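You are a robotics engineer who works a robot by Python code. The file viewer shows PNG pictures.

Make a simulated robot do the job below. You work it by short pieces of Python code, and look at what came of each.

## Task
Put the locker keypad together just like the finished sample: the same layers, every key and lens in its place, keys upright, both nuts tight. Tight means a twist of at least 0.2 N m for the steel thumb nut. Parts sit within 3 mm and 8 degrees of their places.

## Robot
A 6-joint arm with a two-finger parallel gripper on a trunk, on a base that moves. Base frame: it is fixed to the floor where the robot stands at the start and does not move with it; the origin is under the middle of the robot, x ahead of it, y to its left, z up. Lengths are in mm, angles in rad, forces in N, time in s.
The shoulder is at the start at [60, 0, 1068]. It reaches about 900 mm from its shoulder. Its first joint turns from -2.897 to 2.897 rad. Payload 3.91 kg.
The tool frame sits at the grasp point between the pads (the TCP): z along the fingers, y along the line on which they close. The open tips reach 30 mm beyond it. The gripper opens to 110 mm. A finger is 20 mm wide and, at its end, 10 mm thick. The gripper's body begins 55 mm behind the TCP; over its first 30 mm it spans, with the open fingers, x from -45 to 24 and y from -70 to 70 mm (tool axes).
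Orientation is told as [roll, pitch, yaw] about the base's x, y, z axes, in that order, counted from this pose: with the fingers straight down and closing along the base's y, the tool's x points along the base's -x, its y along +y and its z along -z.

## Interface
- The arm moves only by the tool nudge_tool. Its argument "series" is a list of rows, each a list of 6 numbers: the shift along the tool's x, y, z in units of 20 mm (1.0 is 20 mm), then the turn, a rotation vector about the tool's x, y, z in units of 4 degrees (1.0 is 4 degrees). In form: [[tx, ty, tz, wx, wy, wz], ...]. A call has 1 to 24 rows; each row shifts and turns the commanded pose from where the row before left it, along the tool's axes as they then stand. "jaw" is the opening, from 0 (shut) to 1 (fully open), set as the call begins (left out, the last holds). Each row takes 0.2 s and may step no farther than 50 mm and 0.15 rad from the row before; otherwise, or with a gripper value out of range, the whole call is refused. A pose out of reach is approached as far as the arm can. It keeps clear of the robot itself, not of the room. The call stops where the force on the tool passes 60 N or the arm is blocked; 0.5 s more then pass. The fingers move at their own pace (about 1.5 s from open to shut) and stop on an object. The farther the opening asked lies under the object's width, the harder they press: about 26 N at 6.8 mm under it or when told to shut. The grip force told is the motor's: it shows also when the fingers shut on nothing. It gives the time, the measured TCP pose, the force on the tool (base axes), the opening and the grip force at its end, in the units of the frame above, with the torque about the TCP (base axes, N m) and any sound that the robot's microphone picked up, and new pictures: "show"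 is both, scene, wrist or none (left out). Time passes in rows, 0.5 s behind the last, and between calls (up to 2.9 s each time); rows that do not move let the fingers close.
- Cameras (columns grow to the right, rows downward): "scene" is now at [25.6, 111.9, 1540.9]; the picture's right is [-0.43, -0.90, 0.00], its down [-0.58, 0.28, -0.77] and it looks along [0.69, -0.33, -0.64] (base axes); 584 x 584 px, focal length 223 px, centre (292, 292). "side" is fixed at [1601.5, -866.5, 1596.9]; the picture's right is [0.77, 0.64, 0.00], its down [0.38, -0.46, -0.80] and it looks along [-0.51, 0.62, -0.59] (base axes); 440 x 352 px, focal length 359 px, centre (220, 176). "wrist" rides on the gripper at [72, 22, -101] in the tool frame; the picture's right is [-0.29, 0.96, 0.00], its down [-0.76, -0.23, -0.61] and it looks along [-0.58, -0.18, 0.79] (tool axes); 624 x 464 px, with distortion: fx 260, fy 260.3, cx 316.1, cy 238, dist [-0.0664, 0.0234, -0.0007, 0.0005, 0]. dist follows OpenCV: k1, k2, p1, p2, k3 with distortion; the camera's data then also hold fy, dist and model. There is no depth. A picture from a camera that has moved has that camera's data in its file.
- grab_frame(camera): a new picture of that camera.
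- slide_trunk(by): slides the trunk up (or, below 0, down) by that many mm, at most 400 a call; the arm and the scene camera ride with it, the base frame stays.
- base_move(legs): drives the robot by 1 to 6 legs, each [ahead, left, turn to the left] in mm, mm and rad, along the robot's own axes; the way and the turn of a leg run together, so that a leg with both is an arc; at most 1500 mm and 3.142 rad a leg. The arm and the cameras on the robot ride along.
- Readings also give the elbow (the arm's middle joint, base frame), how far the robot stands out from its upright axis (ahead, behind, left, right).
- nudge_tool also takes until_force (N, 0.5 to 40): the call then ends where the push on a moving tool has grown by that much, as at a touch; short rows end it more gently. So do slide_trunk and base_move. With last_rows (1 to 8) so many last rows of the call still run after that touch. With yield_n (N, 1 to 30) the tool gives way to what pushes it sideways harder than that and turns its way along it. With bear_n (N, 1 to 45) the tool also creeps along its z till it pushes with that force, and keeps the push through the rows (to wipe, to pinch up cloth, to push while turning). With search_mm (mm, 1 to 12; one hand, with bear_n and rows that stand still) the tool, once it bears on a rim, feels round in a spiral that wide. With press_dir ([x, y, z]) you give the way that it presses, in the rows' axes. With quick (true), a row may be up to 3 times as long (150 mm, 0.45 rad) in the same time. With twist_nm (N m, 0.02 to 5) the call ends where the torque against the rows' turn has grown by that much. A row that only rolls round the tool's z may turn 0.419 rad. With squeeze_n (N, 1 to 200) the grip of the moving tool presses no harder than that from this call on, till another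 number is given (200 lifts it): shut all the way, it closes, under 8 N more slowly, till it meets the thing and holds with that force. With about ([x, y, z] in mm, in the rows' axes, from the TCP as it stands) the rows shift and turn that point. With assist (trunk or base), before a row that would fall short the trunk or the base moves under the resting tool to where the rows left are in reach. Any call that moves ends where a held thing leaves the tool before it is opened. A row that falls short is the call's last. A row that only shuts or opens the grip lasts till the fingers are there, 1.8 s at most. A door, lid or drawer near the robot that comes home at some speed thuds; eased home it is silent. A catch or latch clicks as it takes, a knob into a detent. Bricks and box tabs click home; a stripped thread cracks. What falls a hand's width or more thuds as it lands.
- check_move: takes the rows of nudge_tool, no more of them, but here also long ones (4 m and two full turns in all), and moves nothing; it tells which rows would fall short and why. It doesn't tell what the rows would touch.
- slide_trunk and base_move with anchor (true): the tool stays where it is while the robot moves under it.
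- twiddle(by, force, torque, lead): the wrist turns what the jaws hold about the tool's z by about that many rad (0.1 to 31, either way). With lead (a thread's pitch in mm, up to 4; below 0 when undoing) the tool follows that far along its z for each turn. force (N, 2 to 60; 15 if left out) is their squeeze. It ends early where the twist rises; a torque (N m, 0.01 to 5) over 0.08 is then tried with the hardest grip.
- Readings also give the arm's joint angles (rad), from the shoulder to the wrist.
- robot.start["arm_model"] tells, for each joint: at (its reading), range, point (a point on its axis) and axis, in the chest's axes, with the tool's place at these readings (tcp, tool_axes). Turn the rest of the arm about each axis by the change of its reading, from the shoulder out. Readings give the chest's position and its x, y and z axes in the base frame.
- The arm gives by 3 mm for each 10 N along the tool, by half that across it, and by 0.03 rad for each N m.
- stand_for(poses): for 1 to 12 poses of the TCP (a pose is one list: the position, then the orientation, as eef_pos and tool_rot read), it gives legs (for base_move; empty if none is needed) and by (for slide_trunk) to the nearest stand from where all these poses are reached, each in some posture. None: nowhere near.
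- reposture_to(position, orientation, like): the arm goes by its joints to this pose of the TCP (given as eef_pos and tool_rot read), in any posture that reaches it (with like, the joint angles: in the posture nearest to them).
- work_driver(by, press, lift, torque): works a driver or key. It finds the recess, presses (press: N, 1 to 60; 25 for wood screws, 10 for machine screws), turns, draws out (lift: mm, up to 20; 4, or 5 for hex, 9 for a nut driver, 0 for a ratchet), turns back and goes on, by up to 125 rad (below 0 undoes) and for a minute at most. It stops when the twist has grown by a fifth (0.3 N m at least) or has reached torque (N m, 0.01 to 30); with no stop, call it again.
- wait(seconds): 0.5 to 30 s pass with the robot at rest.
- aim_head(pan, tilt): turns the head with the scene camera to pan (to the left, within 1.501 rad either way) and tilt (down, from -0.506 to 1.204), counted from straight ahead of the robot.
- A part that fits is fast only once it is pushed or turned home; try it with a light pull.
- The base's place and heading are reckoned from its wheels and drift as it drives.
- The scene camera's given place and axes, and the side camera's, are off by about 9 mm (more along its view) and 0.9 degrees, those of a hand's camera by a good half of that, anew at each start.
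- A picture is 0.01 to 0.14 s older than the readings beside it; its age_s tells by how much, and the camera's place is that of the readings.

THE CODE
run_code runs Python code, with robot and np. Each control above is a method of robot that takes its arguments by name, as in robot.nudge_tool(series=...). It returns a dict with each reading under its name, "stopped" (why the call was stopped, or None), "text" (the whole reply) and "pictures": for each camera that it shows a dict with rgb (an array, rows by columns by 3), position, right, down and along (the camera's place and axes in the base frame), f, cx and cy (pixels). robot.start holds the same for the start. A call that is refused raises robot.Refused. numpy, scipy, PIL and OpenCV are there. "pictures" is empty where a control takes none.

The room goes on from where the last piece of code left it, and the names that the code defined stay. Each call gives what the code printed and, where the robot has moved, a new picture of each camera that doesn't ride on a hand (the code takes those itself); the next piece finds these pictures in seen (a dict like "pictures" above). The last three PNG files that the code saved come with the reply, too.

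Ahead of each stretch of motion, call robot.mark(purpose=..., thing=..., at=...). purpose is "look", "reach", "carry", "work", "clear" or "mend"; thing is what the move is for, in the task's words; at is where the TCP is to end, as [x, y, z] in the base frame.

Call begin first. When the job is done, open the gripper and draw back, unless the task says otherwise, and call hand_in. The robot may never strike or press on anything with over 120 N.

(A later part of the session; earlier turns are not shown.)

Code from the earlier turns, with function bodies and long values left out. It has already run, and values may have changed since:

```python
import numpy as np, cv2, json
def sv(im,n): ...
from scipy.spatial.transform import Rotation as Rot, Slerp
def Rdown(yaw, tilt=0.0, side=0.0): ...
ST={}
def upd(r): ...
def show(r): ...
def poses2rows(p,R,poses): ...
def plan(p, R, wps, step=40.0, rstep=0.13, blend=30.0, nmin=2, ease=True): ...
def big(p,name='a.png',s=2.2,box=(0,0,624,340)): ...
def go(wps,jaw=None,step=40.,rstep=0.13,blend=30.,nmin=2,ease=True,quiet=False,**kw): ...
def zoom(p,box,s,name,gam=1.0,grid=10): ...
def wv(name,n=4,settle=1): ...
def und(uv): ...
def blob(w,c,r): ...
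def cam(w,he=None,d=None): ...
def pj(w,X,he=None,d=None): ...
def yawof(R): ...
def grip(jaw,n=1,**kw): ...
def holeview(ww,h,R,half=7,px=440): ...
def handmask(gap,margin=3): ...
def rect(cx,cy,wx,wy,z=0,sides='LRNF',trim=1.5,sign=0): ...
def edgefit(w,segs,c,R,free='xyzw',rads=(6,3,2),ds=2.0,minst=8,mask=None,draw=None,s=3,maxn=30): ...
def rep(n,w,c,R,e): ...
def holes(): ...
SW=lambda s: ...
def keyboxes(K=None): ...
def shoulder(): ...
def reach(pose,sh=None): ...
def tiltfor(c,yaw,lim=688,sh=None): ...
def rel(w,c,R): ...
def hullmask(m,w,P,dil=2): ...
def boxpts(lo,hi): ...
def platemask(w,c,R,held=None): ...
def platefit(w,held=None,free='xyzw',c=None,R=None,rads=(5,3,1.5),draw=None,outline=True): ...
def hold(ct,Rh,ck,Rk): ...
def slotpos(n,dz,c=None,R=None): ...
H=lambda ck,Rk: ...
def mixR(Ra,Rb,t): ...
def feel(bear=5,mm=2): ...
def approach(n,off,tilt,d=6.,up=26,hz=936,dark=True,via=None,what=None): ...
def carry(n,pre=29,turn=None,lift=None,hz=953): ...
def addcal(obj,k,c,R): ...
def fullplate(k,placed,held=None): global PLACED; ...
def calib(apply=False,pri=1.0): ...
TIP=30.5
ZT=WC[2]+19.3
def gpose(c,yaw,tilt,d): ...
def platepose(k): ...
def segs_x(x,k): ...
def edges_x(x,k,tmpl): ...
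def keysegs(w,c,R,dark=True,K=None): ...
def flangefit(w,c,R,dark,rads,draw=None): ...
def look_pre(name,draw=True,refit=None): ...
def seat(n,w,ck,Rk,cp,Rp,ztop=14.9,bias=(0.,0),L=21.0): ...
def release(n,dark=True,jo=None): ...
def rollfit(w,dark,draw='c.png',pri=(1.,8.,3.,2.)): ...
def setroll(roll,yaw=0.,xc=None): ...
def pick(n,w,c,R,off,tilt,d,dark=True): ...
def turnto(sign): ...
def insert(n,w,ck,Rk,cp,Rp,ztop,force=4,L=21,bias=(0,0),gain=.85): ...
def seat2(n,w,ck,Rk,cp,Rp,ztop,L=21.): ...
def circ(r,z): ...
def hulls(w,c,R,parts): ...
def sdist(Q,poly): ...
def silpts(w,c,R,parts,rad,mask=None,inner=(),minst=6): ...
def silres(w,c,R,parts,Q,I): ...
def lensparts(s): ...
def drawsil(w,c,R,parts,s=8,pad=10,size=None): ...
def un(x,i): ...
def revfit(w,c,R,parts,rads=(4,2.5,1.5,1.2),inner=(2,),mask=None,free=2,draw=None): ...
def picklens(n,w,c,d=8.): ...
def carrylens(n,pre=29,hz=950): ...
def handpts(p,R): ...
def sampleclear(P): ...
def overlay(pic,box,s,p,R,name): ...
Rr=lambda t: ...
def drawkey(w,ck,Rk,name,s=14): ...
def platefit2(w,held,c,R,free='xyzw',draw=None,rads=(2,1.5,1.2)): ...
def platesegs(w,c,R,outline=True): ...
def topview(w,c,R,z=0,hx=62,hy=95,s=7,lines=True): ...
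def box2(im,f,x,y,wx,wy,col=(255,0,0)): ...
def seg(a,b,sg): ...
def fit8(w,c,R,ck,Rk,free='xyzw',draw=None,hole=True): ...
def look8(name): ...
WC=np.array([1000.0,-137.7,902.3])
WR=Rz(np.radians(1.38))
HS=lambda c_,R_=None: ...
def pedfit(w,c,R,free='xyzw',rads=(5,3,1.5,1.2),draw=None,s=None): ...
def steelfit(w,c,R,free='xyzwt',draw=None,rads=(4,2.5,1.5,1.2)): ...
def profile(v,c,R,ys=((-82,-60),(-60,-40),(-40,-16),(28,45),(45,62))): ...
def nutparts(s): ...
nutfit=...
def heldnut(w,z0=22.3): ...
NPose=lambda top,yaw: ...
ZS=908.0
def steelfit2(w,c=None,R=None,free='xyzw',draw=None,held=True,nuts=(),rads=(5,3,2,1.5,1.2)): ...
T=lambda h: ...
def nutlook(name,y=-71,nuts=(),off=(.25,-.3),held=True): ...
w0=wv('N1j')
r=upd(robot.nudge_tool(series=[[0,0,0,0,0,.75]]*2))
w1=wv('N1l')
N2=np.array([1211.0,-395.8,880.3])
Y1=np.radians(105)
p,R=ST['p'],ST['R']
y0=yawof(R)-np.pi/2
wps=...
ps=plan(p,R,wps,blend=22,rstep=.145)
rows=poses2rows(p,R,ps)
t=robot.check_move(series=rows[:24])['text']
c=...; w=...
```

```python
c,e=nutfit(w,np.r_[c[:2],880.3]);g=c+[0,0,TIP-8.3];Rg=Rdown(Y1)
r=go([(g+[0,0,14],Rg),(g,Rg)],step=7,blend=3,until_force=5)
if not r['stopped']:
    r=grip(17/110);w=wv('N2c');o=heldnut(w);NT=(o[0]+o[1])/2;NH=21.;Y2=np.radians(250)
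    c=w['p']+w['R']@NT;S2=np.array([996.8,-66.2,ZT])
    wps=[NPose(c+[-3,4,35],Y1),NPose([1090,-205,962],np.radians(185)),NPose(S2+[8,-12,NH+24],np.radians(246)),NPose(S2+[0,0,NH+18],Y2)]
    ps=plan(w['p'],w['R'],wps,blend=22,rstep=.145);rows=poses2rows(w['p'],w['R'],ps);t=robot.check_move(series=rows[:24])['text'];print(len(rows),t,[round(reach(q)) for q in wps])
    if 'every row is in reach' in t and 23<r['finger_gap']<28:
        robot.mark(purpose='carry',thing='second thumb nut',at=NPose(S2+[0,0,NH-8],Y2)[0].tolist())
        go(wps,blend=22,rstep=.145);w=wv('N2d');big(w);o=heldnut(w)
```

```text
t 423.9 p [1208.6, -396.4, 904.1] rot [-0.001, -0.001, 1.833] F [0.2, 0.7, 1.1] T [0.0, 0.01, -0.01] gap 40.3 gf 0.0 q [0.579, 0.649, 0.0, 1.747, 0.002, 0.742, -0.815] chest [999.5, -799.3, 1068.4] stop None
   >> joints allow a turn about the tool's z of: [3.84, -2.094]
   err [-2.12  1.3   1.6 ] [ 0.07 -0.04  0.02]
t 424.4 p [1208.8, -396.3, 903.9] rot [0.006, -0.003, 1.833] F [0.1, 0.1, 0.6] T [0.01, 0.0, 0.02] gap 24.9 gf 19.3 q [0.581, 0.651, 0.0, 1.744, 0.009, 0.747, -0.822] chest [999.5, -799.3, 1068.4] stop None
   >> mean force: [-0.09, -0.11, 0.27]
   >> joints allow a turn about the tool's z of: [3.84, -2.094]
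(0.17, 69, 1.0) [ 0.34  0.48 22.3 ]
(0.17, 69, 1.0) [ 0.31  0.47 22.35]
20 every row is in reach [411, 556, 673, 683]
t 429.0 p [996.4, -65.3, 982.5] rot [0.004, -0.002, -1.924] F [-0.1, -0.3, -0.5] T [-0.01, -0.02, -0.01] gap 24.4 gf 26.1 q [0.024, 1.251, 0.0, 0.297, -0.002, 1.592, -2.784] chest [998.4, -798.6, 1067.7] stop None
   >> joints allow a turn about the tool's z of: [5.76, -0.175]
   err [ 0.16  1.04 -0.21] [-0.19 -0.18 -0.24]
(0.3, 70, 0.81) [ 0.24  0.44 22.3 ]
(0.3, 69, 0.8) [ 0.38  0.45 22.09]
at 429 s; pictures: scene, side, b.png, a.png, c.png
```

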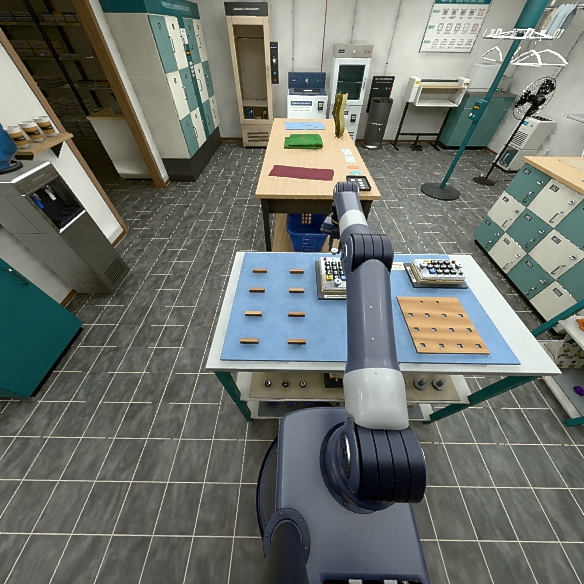

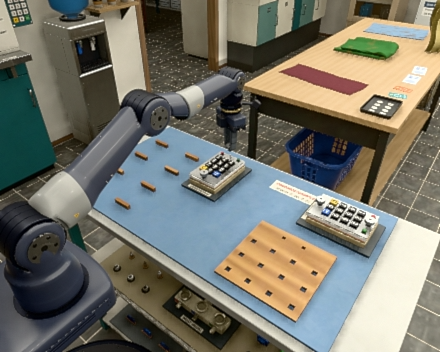

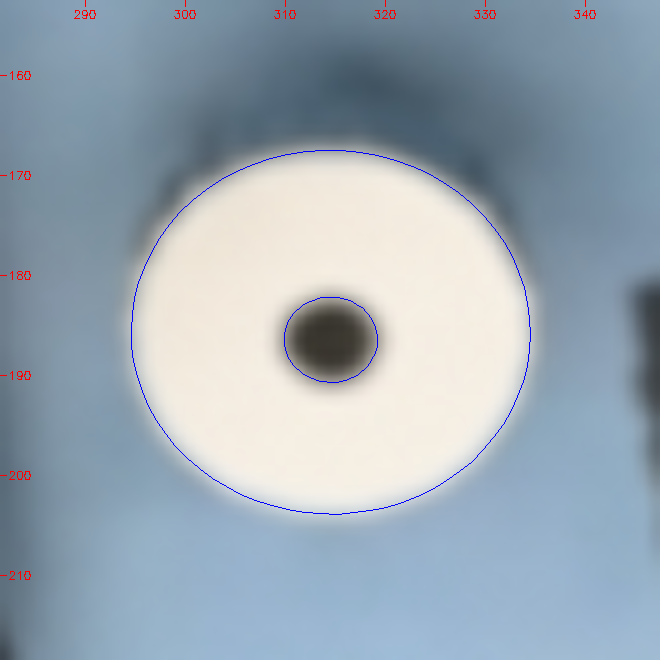

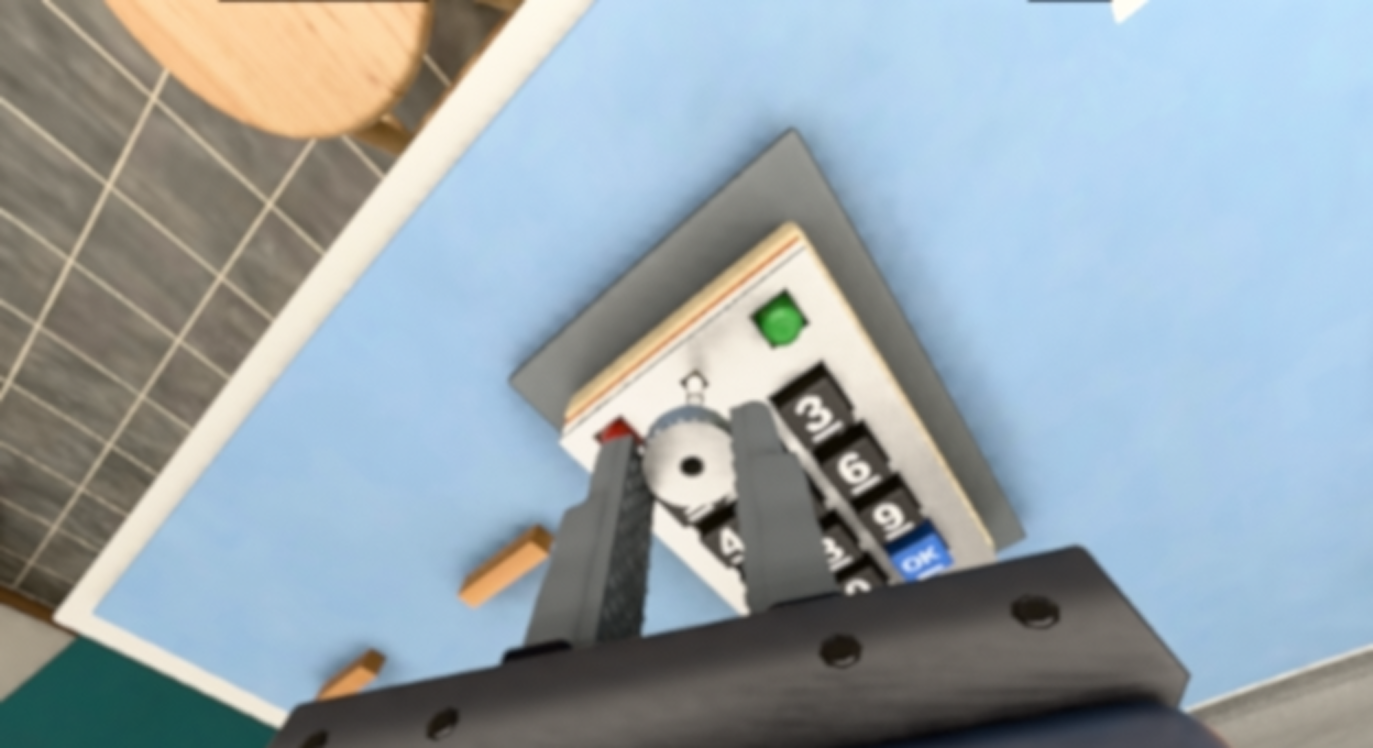

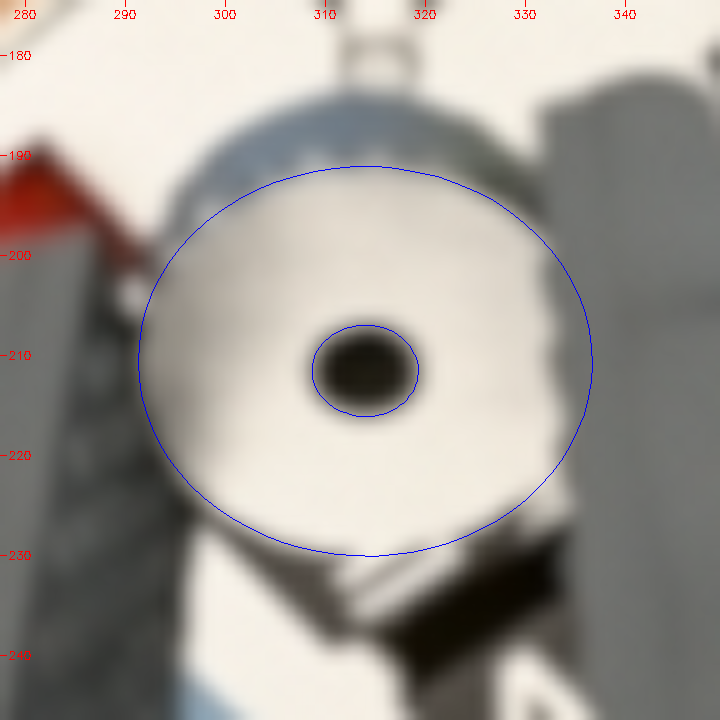

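```python
def steelfit3(w,c=None,R=None,free='xyzw',draw=None,held=True,rads=(4,2.5,1.5,1.2),nuts=(-71,)):
    c=np.r_[WC[:2]+[0,.5],ZS] if c is None else c;R=WR if R is None else R
    for i,rad in enumerate(rads):
        m=handmask(w['gap'],2);o=(cam(w)[0]-c)@R
        if i>0:
            for x_,y_ in holes(): hullmask(m,w,(boxpts((-9.5,-9.5,8.9),(9.5,9.5,9.4))+[x_,y_,0])@R.T+c,1)
            for x_ in(-34,34): hullmask(m,w,(np.vstack([circ(5.7,7.4),circ(4,9.4)])+[x_,71,0])@R.T+c,1)
        for y_ in nuts: hullmask(m,w,(np.vstack([circ(8,0),circ(13.5,11),circ(13.5,21)])+[0,y_,0])@R.T+c,2)
        if held: hullmask(m,w,(np.vstack([circ(13.5,0),circ(13.5,10),circ(8,21)])+NT)@w['R'].T+w['p'],2)
        s=[]
        if o[0]>-45: s+=rect(0,0,104,168,sides='L',sign=-1,trim=3)
        if o[0]<45: s+=rect(0,0,104,168,sides='R',sign=-1,trim=3)
        if o[1]<75: s+=rect(0,0,104,168,sides='F',sign=-1,trim=3)
        if i>0 and o[1]>100: s+=rect(0,0,104,168,z=-.15,sides='F',sign=-1,trim=3)[:0]
        for (x_,y_),sz in [(h_,22) for h_ in holes()]+[((-34,71),14),((34,71),14)]*2:
            sd=('L' if o[0]<x_+25 else '')+('R' if o[0]>x_-25 else '')+('N' if o[1]<y_+25 else '')+('F' if o[1]>y_-25 else '')
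            s+=rect(x_,y_,sz,sz,sides=sd,sign=1,trim=2)
        c,R,e=edgefit(w,s,c,R,free if i else 'xy',rads=(rad,),mask=m,draw=draw if i==len(rads)-1 else None,maxn=24,minst=12)
    return c,R,e
for fr in('xyzw','xyw'):
    cs,Rs,e=steelfit3(w,free=fr,draw='b.png');rep(fr,w,cs,Rs,e);st=cs+Rs@[0,71,0];print('hole',st,'nut axis',w['p']+w['R']@(NT+[0,0,NH]))
im=holeview(w,st,Rs,12,600)
for t in(-3.55,3.55):
    a_=int((t+12)*25);cv2.line(im,(a_,0),(a_,600),(0,255,0),1);cv2.line(im,(0,a_),(600,a_),(0,255,0),1)
sv(im,'c.png')
sv(drawsil(w,st,np.eye(3),[[(3,0),(3,12.5),(2.15,13.4)],[(2.15,13.4)],[(3,0)]],20,size=16),'a.png')
```

```text
xyzw [1000.24 -136.49  908.76] yaw 91.37 n [0.0, 0.0] (0.11, 93, 1.0) in tool [-65.45  27.2   74.  ]
hole [998.54 -65.51 908.76] nut axis [997.96 -65.53 939.45]
xyw [1000.13 -136.75  908.  ] yaw 91.33 n [0.0, 0.0] (0.1, 89, 0.98) in tool [-65.73  27.19  74.76]
hole [998.48 -65.77 908.  ] nut axis [997.96 -65.53 939.45]
at 429 s; pictures: b.png, c.png, a.png
```

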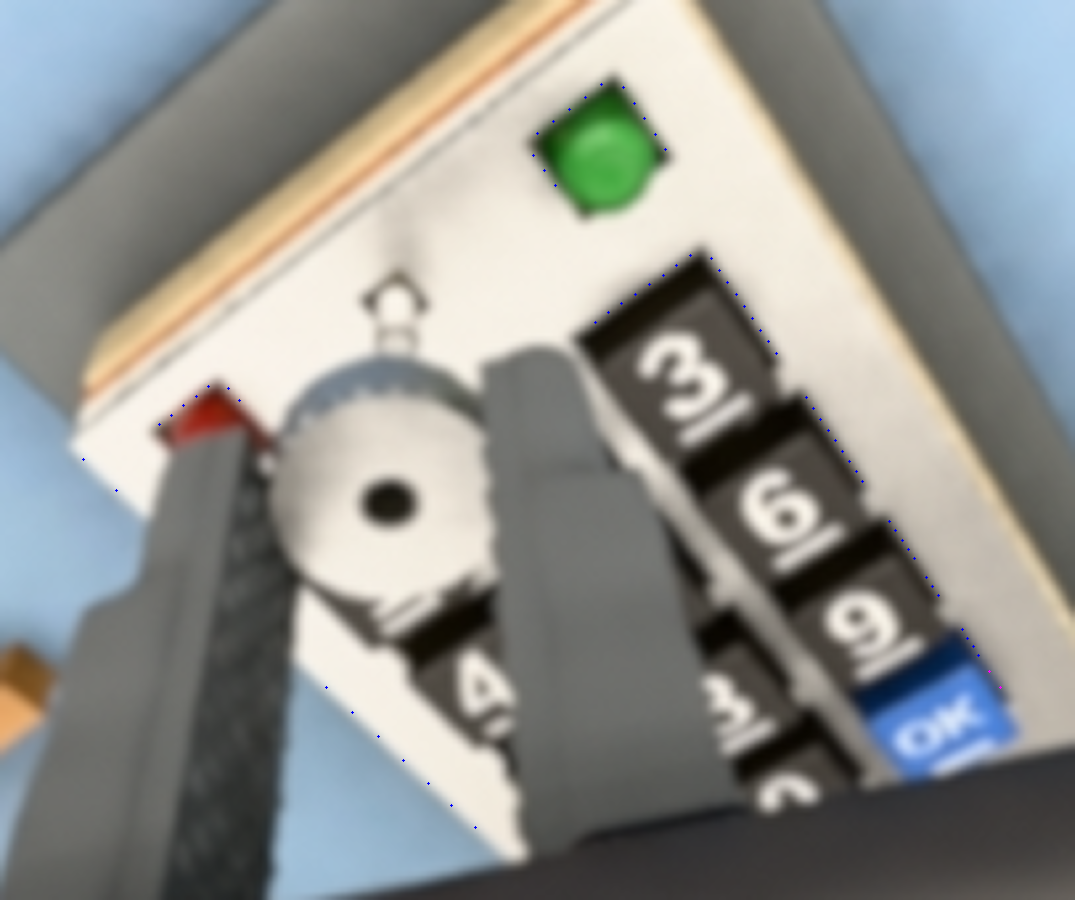

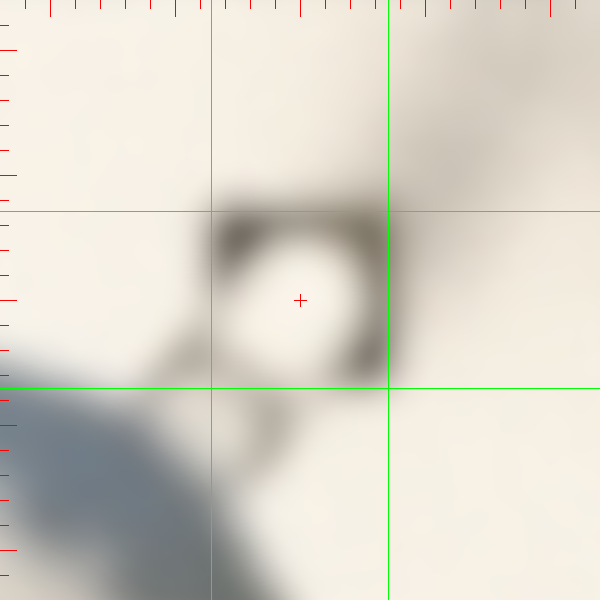

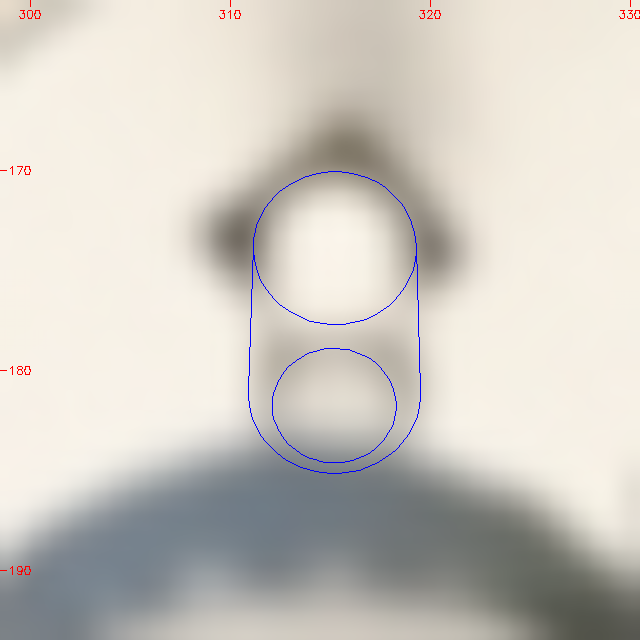

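```python
stud=np.array([998.55,-65.7,908.4]);NT=np.array([.15,.4,22.6]);Y2=yawof(w['R'])-np.pi/2
T=lambda h:NPose(stud+[0,0,13.4+NH+h],Y2)
hs=[12,7,3,1,-1,-3,-5,-6.3,-7.4,-8.4,-9.4,-10.4]
r=upd(robot.nudge_tool(series=poses2rows(w['p'],w['R'],[T(h) for h in hs]),until_force=3));show(r)
def nutlook2(name,held=True,y=71,off=(0,-.1)):
    w=wv(name);cs,Rs,e=steelfit3(w,draw='b.png',nuts=(-71,71),held=False);s=cs+Rs@[off[0],y+off[1],0]
    top=w['p']+w['R']@NT;u=blob(w,pj(w,top),7);u=blob(w,u,7);o,C=cam(w);d=C@np.r_[und(u)[0],1];t=((s-o)[:2]@d[:2])/(d[:2]@d[:2]);X=o+d*t
    print('steel',cs,e,'| stud in tool',w['R'].T@(s-w['p']),'| TCP over steel %.2f'%(w['p'][2]-cs[2]),'| nut top over steel (on the stud axis) %.2f'%(X[2]-cs[2]),'miss',(X-s)[:2],'in tool',w['R'].T@(X-w['p']))
    big(w);return w,cs,Rs,s
w,cs,Rs,s=nutlook2('N2e')
```

```text
t 432.1 p [996.7, -66.2, 956.1] rot [0.003, 0.003, -1.928] F [0.6, 0.0, 0.3] T [0.01, -0.1, -0.01] gap 24.3 gf 25.1 q [0.024, 1.269, 0.0, 0.337, -0.003, 1.534, -2.784] chest [998.5, -798.6, 1067.6] stop stopped in row 12: the force on the tool changed by as much as was asked; the commanded pose now lies on the row's line, as far along as the tool got
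   >> joints allow a turn about the tool's z of: [5.76, -0.175]
   >> stopped in row 12: the force on the tool changed by as much as was asked; the commanded pose now lies on the row's line, as far along as the tool got
steel [ 999.72 -137.15  907.73] (0.12, 69, 0.97) | stud in tool [-0.29 -0.1  48.98] | TCP over steel 48.98 | nut top over steel (on the stud axis) 25.25 miss [ 0.07 -0.05] in tool [-0.24  0.07 23.73]
at 432 s; pictures: scene, side, b.png, a.png
```

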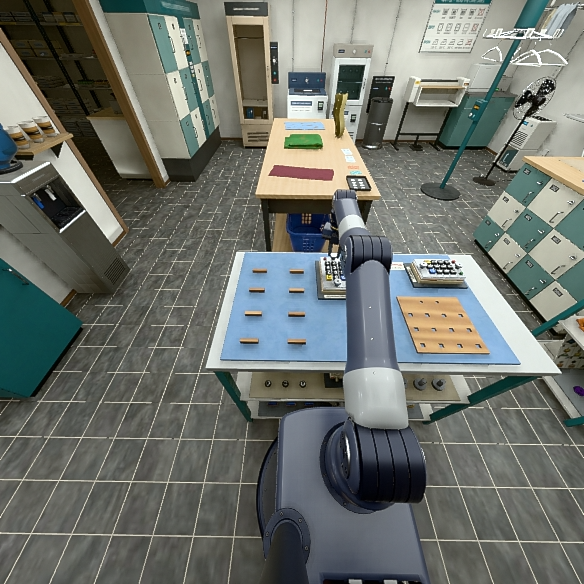

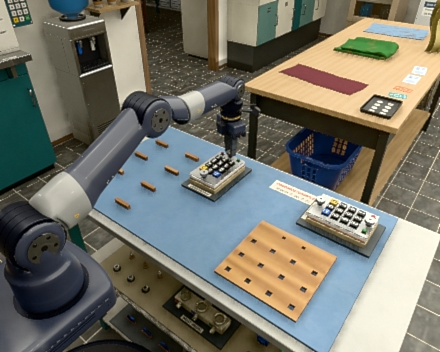

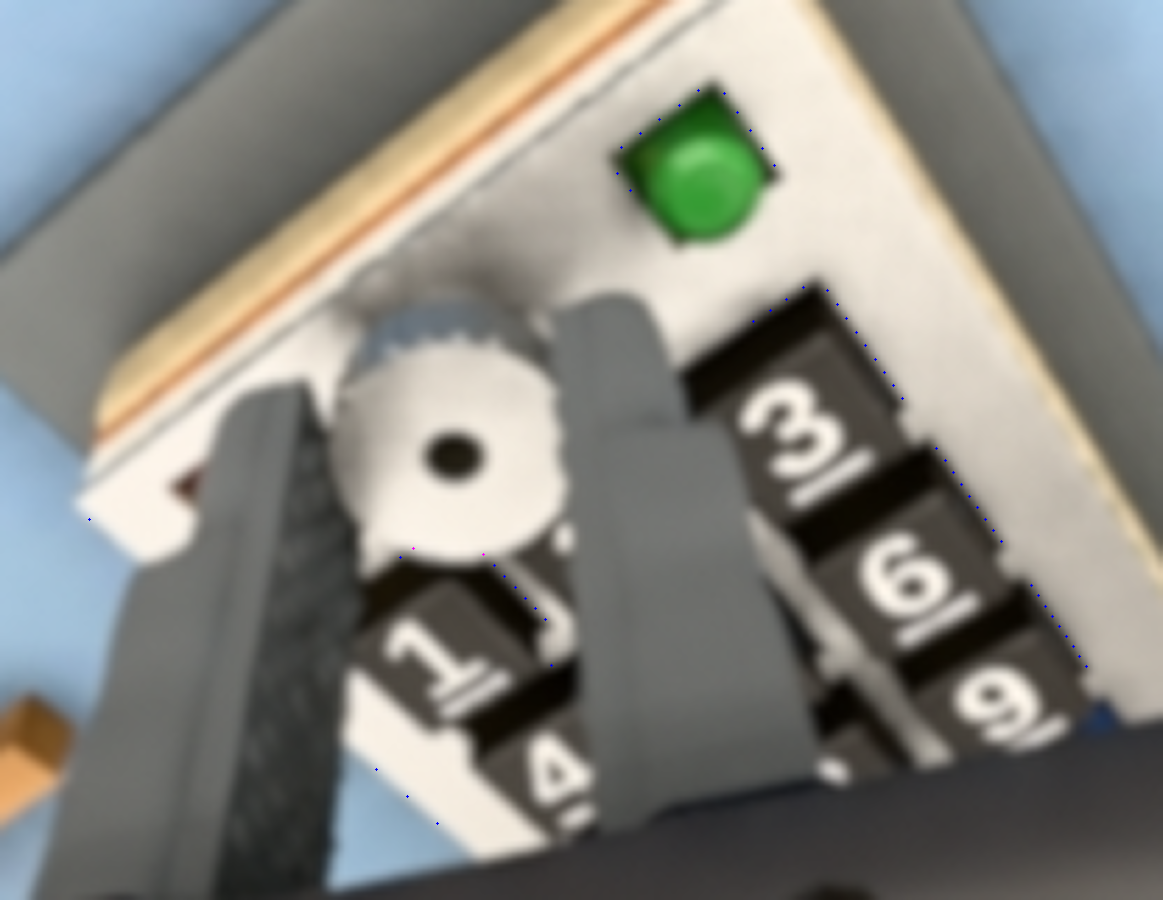

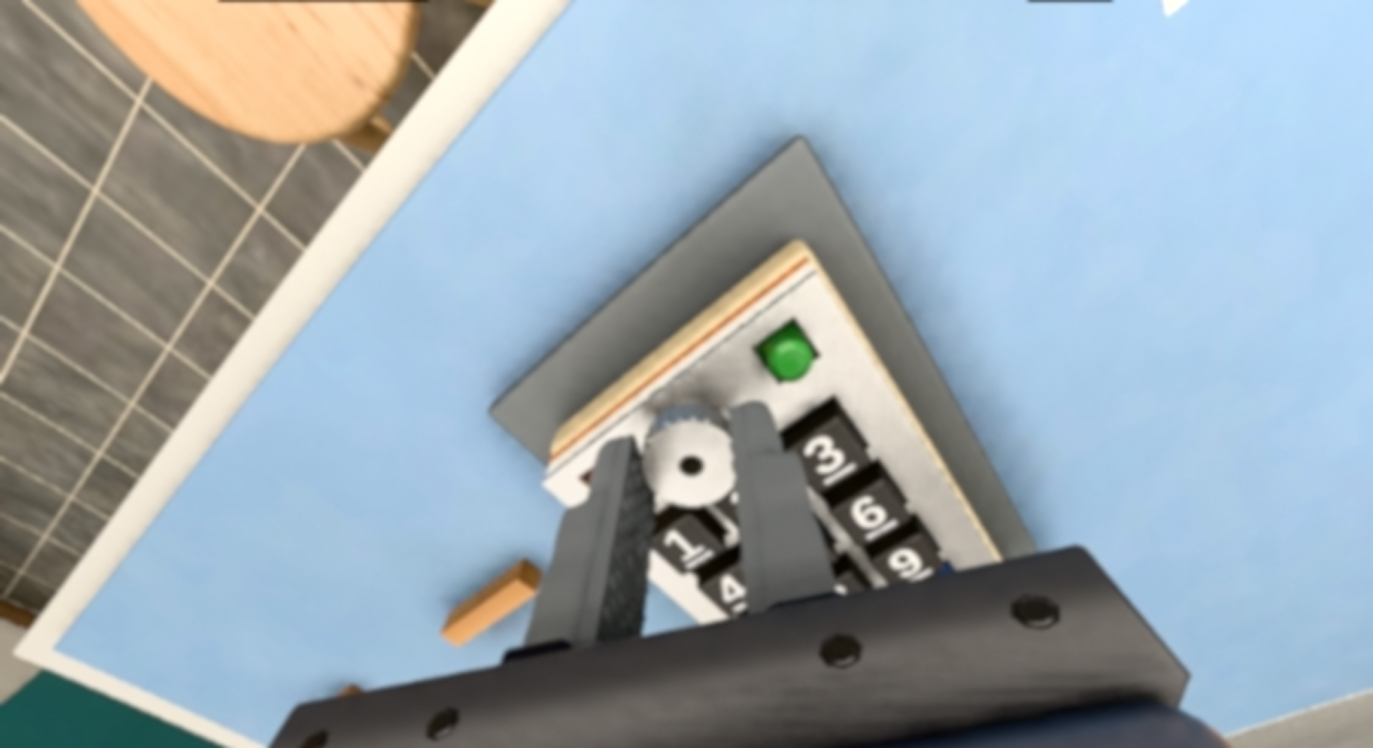

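```python
robot.mark(purpose='work',thing='second thumb nut',at=(ST['p']-[0,0,4.5]).tolist())
FW=[[0,0,0,0,0,3.5]]+[[0,0,0,0,0,5.9]]*12+[[0,0,0,0,0,3.5]]
r=upd(robot.nudge_tool(series=FW,bear_n=4,twist_nm=0.2));show(r)
w,cs,Rs,s=nutlook2('N2f')
```

```text
t 435.8 p [998.0, -66.2, 956.3] rot [0.001, -0.002, -1.081] F [1.4, -3.7, 2.3] T [-0.17, 0.0, 0.03] gap 23.5 gf 22.0 q [0.026, 1.269, 0.0, 0.342, 0.0, 1.532, 2.649] chest [998.5, -799.0, 1067.7] stop None
   >> joints allow a turn about the tool's z of: [0.349, -5.585]
steel [ 998.9 -136.8  908.2] (0.1, 74, 0.97) | stud in tool [ 1.1   0.33 47.74] | TCP over steel 47.74 | nut top over steel (on the stud axis) 24.33 miss [-0.34 -0.06] in tool [ 1.16 -0.   23.4 ]
at 436 s; pictures: scene, side, b.png, a.png
```

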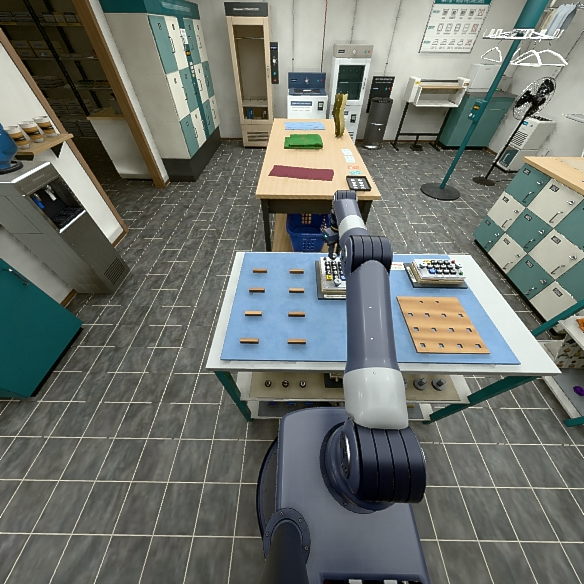

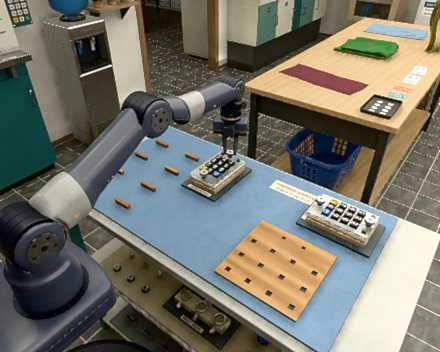

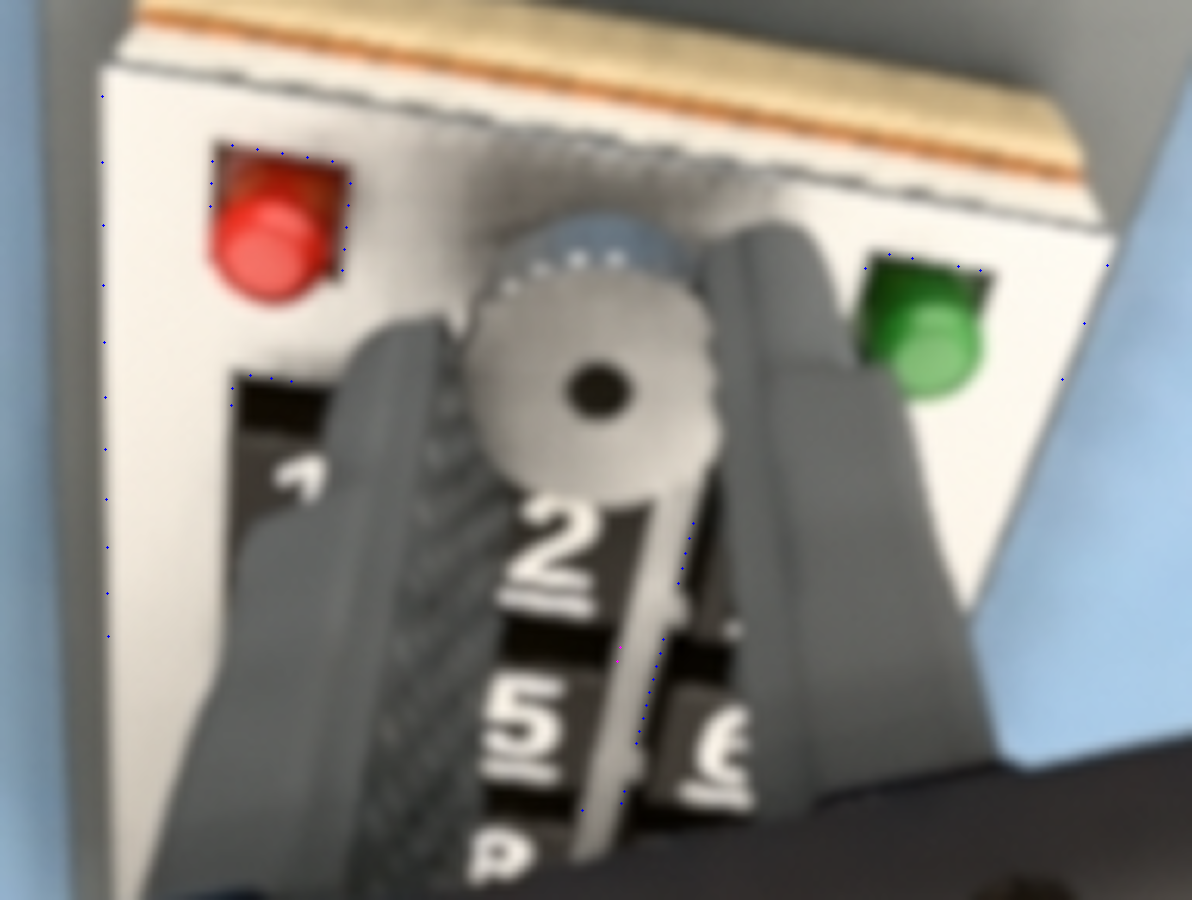

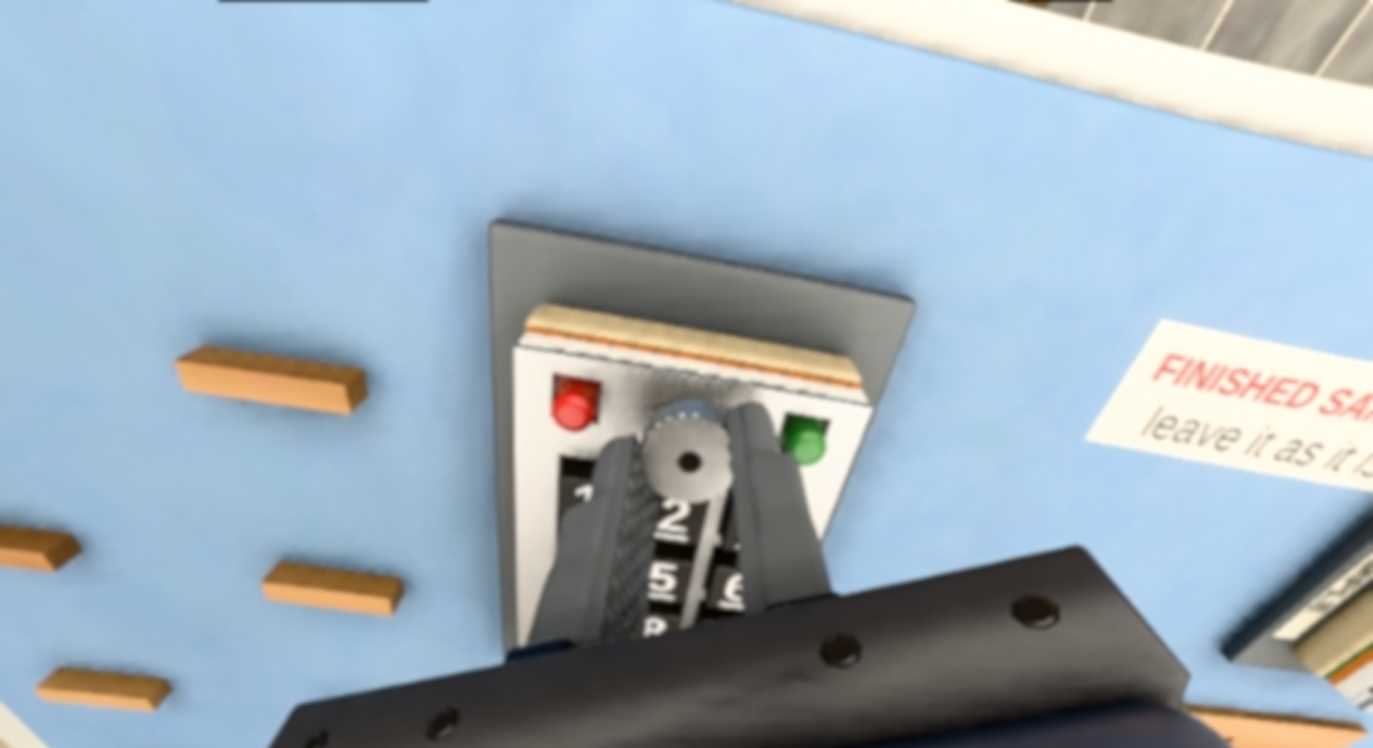

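```python
BW=[[0,0,0,0,0,-q[5]] for q in FW]
def ret(dw):
    Rn=ST['R']@Rot.from_rotvec([0,0,np.radians(4*sum(q[5] for q in BW))]).as_matrix();d=Rn.T@np.array(dw)/20
    r=upd(robot.nudge_tool(series=[[0]*6]+BW+[[*map(float,d),0,0,0]],jaw=35/110));show(r);return r
def fwd(rows=None,jaw=20/110,tw=.16):
    r=upd(robot.nudge_tool(series=[[0]*6]+(rows or FW),jaw=jaw,twist_nm=tw));show(r);return r
r=ret([-.3,.4,-.6])
w,cs,Rs,s=nutlook2('N2g')
if not r['stopped']:
    r=fwd();w,cs,Rs,s=nutlook2('N2h')
```

```text
t 440.1 p [996.7, -64.8, 953.2] rot [0.0, -0.004, -1.92] F [-1.1, 0.0, -0.1] T [0.01, -0.03, -0.01] gap 35.3 gf 0.1 q [0.024, 1.272, 0.0, 0.34, 0.002, 1.529, -2.791] chest [998.4, -798.5, 1067.7] stop None
   >> joints allow a turn about the tool's z of: [5.76, -0.175]
steel [1000.89 -137.49  907.84] (0.12, 76, 1.0) | stud in tool [ 0.33  0.77 45.31] | TCP over steel 45.32 | nut top over steel (on the stud axis) 24.14 miss [ 0.13 -0.1 ] in tool [ 0.23  0.93 21.17]
t 444.6 p [997.0, -64.2, 952.5] rot [-0.004, 0.001, -1.072] F [1.3, -0.5, -4.3] T [0.02, 0.01, 0.0] gap 23.4 gf 12.4 q [0.026, 1.269, 0.0, 0.349, 0.003, 1.522, 2.641] chest [998.5, -798.1, 1067.5] stop None
   >> joints allow a turn about the tool's z of: [0.349, -5.585]
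steel [ 999.07 -137.71  908.76] (0.1, 66, 1.0) | stud in tool [-0.14  0.31 44.69] | TCP over steel 44.70 | nut top over steel (on the stud axis) 23.53 miss [-0.26 -0.05] in tool [-0.02 -0.   21.17]
at 445 s; pictures: scene, side, b.png, a.png
```

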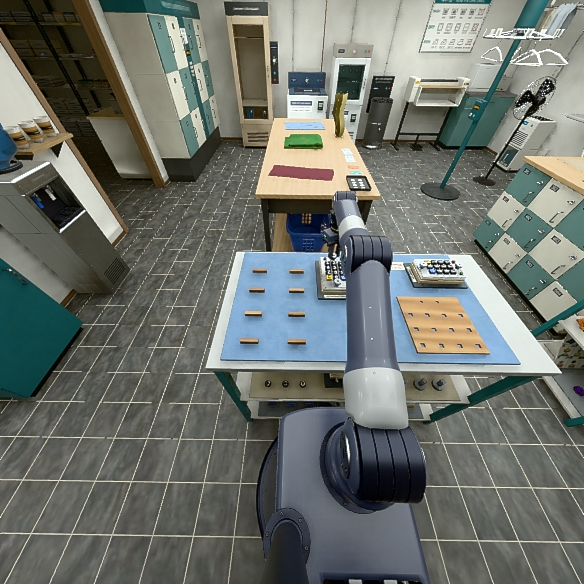

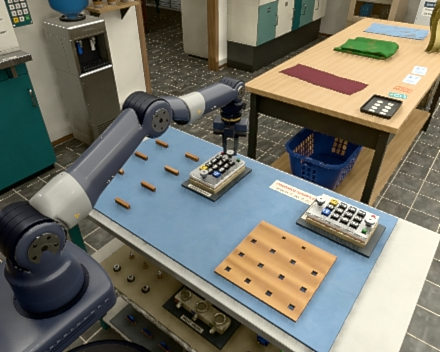

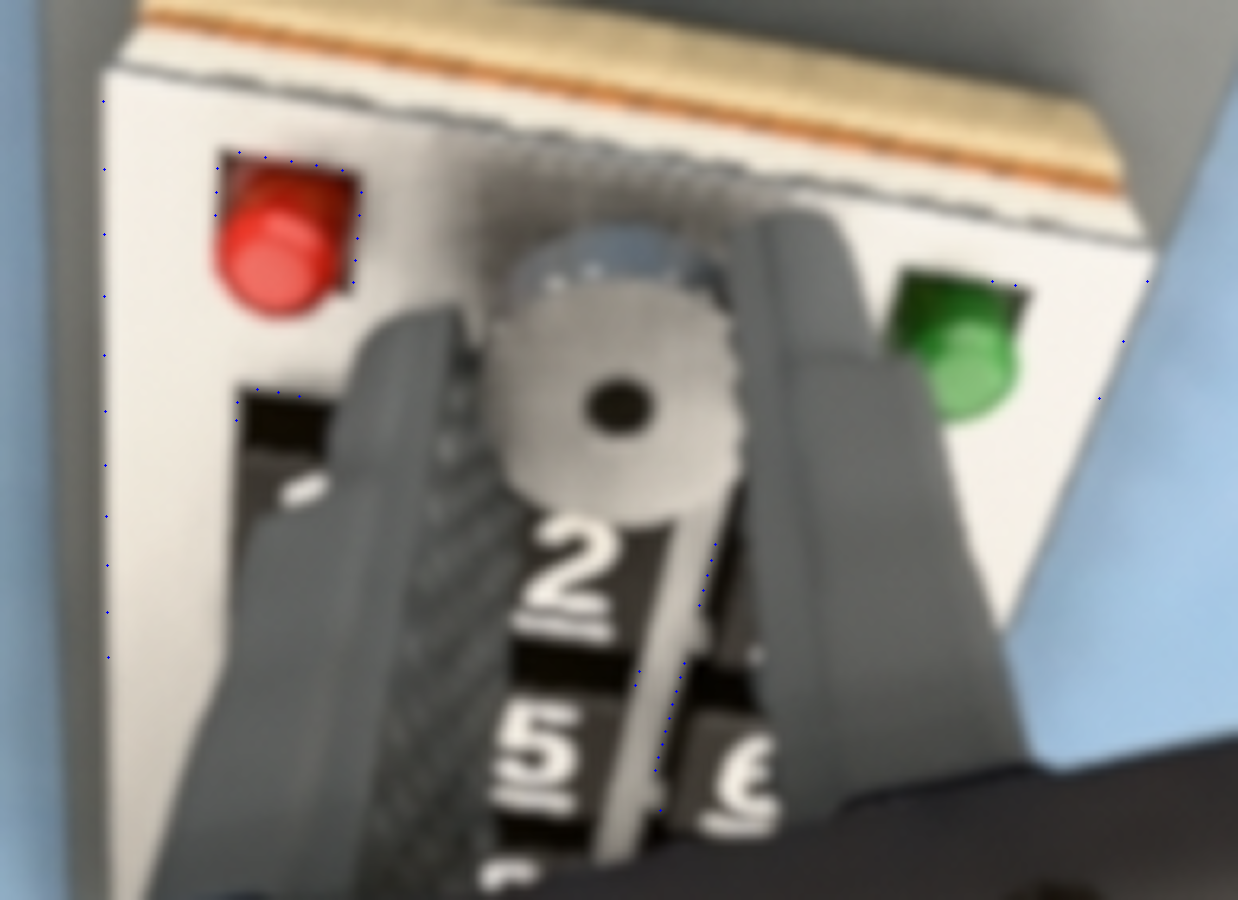

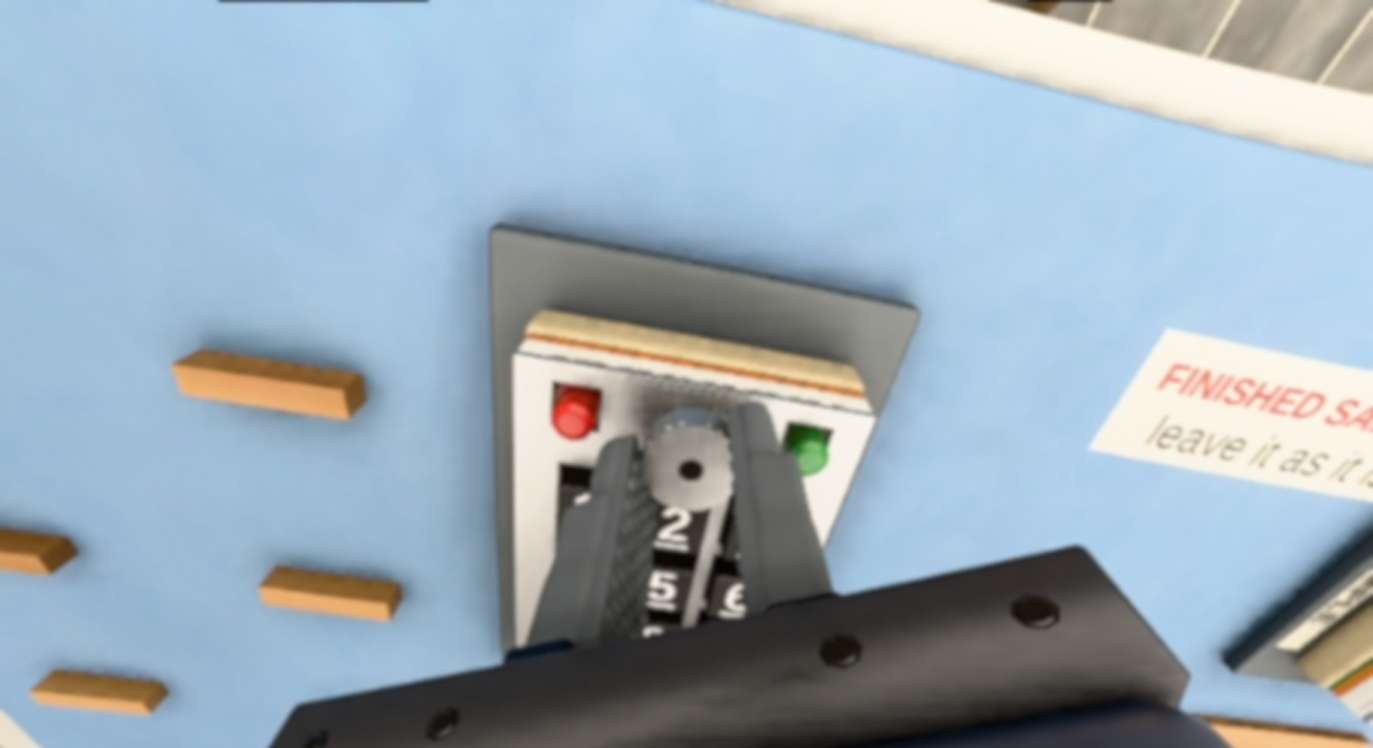

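```python
for i,dw in enumerate(([.6,0,-.4],[0,0,-.8])):
    r=ret(dw)
    if r['stopped']: break
    r=fwd();w,cs,Rs,s=nutlook2('N2i%d'%i)
    if r['stopped']: break
```

```text
t 449.3 p [997.1, -64.7, 954.3] rot [-0.001, 0.002, -1.924] F [-0.3, 0.2, 0.0] T [0.0, 0.0, -0.02] gap 34.5 gf 0.1 q [0.028, 1.265, 0.0, 0.354, 0.002, 1.517, -2.791] chest [998.4, -798.6, 1067.7] stop None
   >> joints allow a turn about the tool's z of: [5.76, -0.175]
t 452.9 p [994.8, -64.4, 954.7] rot [-0.004, 0.004, -1.072] F [-3.5, 2.8, -0.2] T [0.06, 0.02, 0.01] gap 23.7 gf 14.5 q [0.028, 1.269, 0.0, 0.346, 0.007, 1.524, 2.642] chest [998.1, -798.2, 1067.7] stop None
   >> joints allow a turn about the tool's z of: [0.349, -5.585]
steel [ 997.99 -136.49  908.53] (0.11, 65, 0.98) | stud in tool [-0.74  0.31 45.46] | TCP over steel 45.47 | nut top over steel (on the stud axis) 22.72 miss [-0.17 -0.03] in tool [-0.56  0.04 22.75]
t 457.6 p [997.6, -65.7, 952.7] rot [-0.002, -0.001, -1.917] F [0.3, 0.8, 0.3] T [0.0, -0.01, -0.01] gap 34.7 gf 0.0 q [0.028, 1.271, 0.0, 0.344, 0.002, 1.527, -2.796] chest [998.4, -798.6, 1067.7] stop None
   >> joints allow a turn about the tool's z of: [5.76, -0.175]
t 461.3 p [996.4, -65.5, 953.3] rot [-0.002, 0.005, -1.076] F [-3.5, 2.3, -0.3] T [0.04, -0.02, 0.03] gap 23.5 gf 14.3 q [0.028, 1.267, 0.0, 0.354, 0.005, 1.515, 2.644] chest [998.1, -798.2, 1067.7] stop None
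   >> joints allow a turn about the tool's z of: [0.349, -5.585]
steel [ 999.55 -137.25  908.27] (0.12, 63, 1.0) | stud in tool [-0.69  0.28 44.67] | TCP over steel 44.68 | nut top over steel (on the stud axis) 21.83 miss [-0.25 -0.04] in tool [-0.45 -0.01 22.84]
at 461 s; pictures: scene, side, b.png, a.png
```

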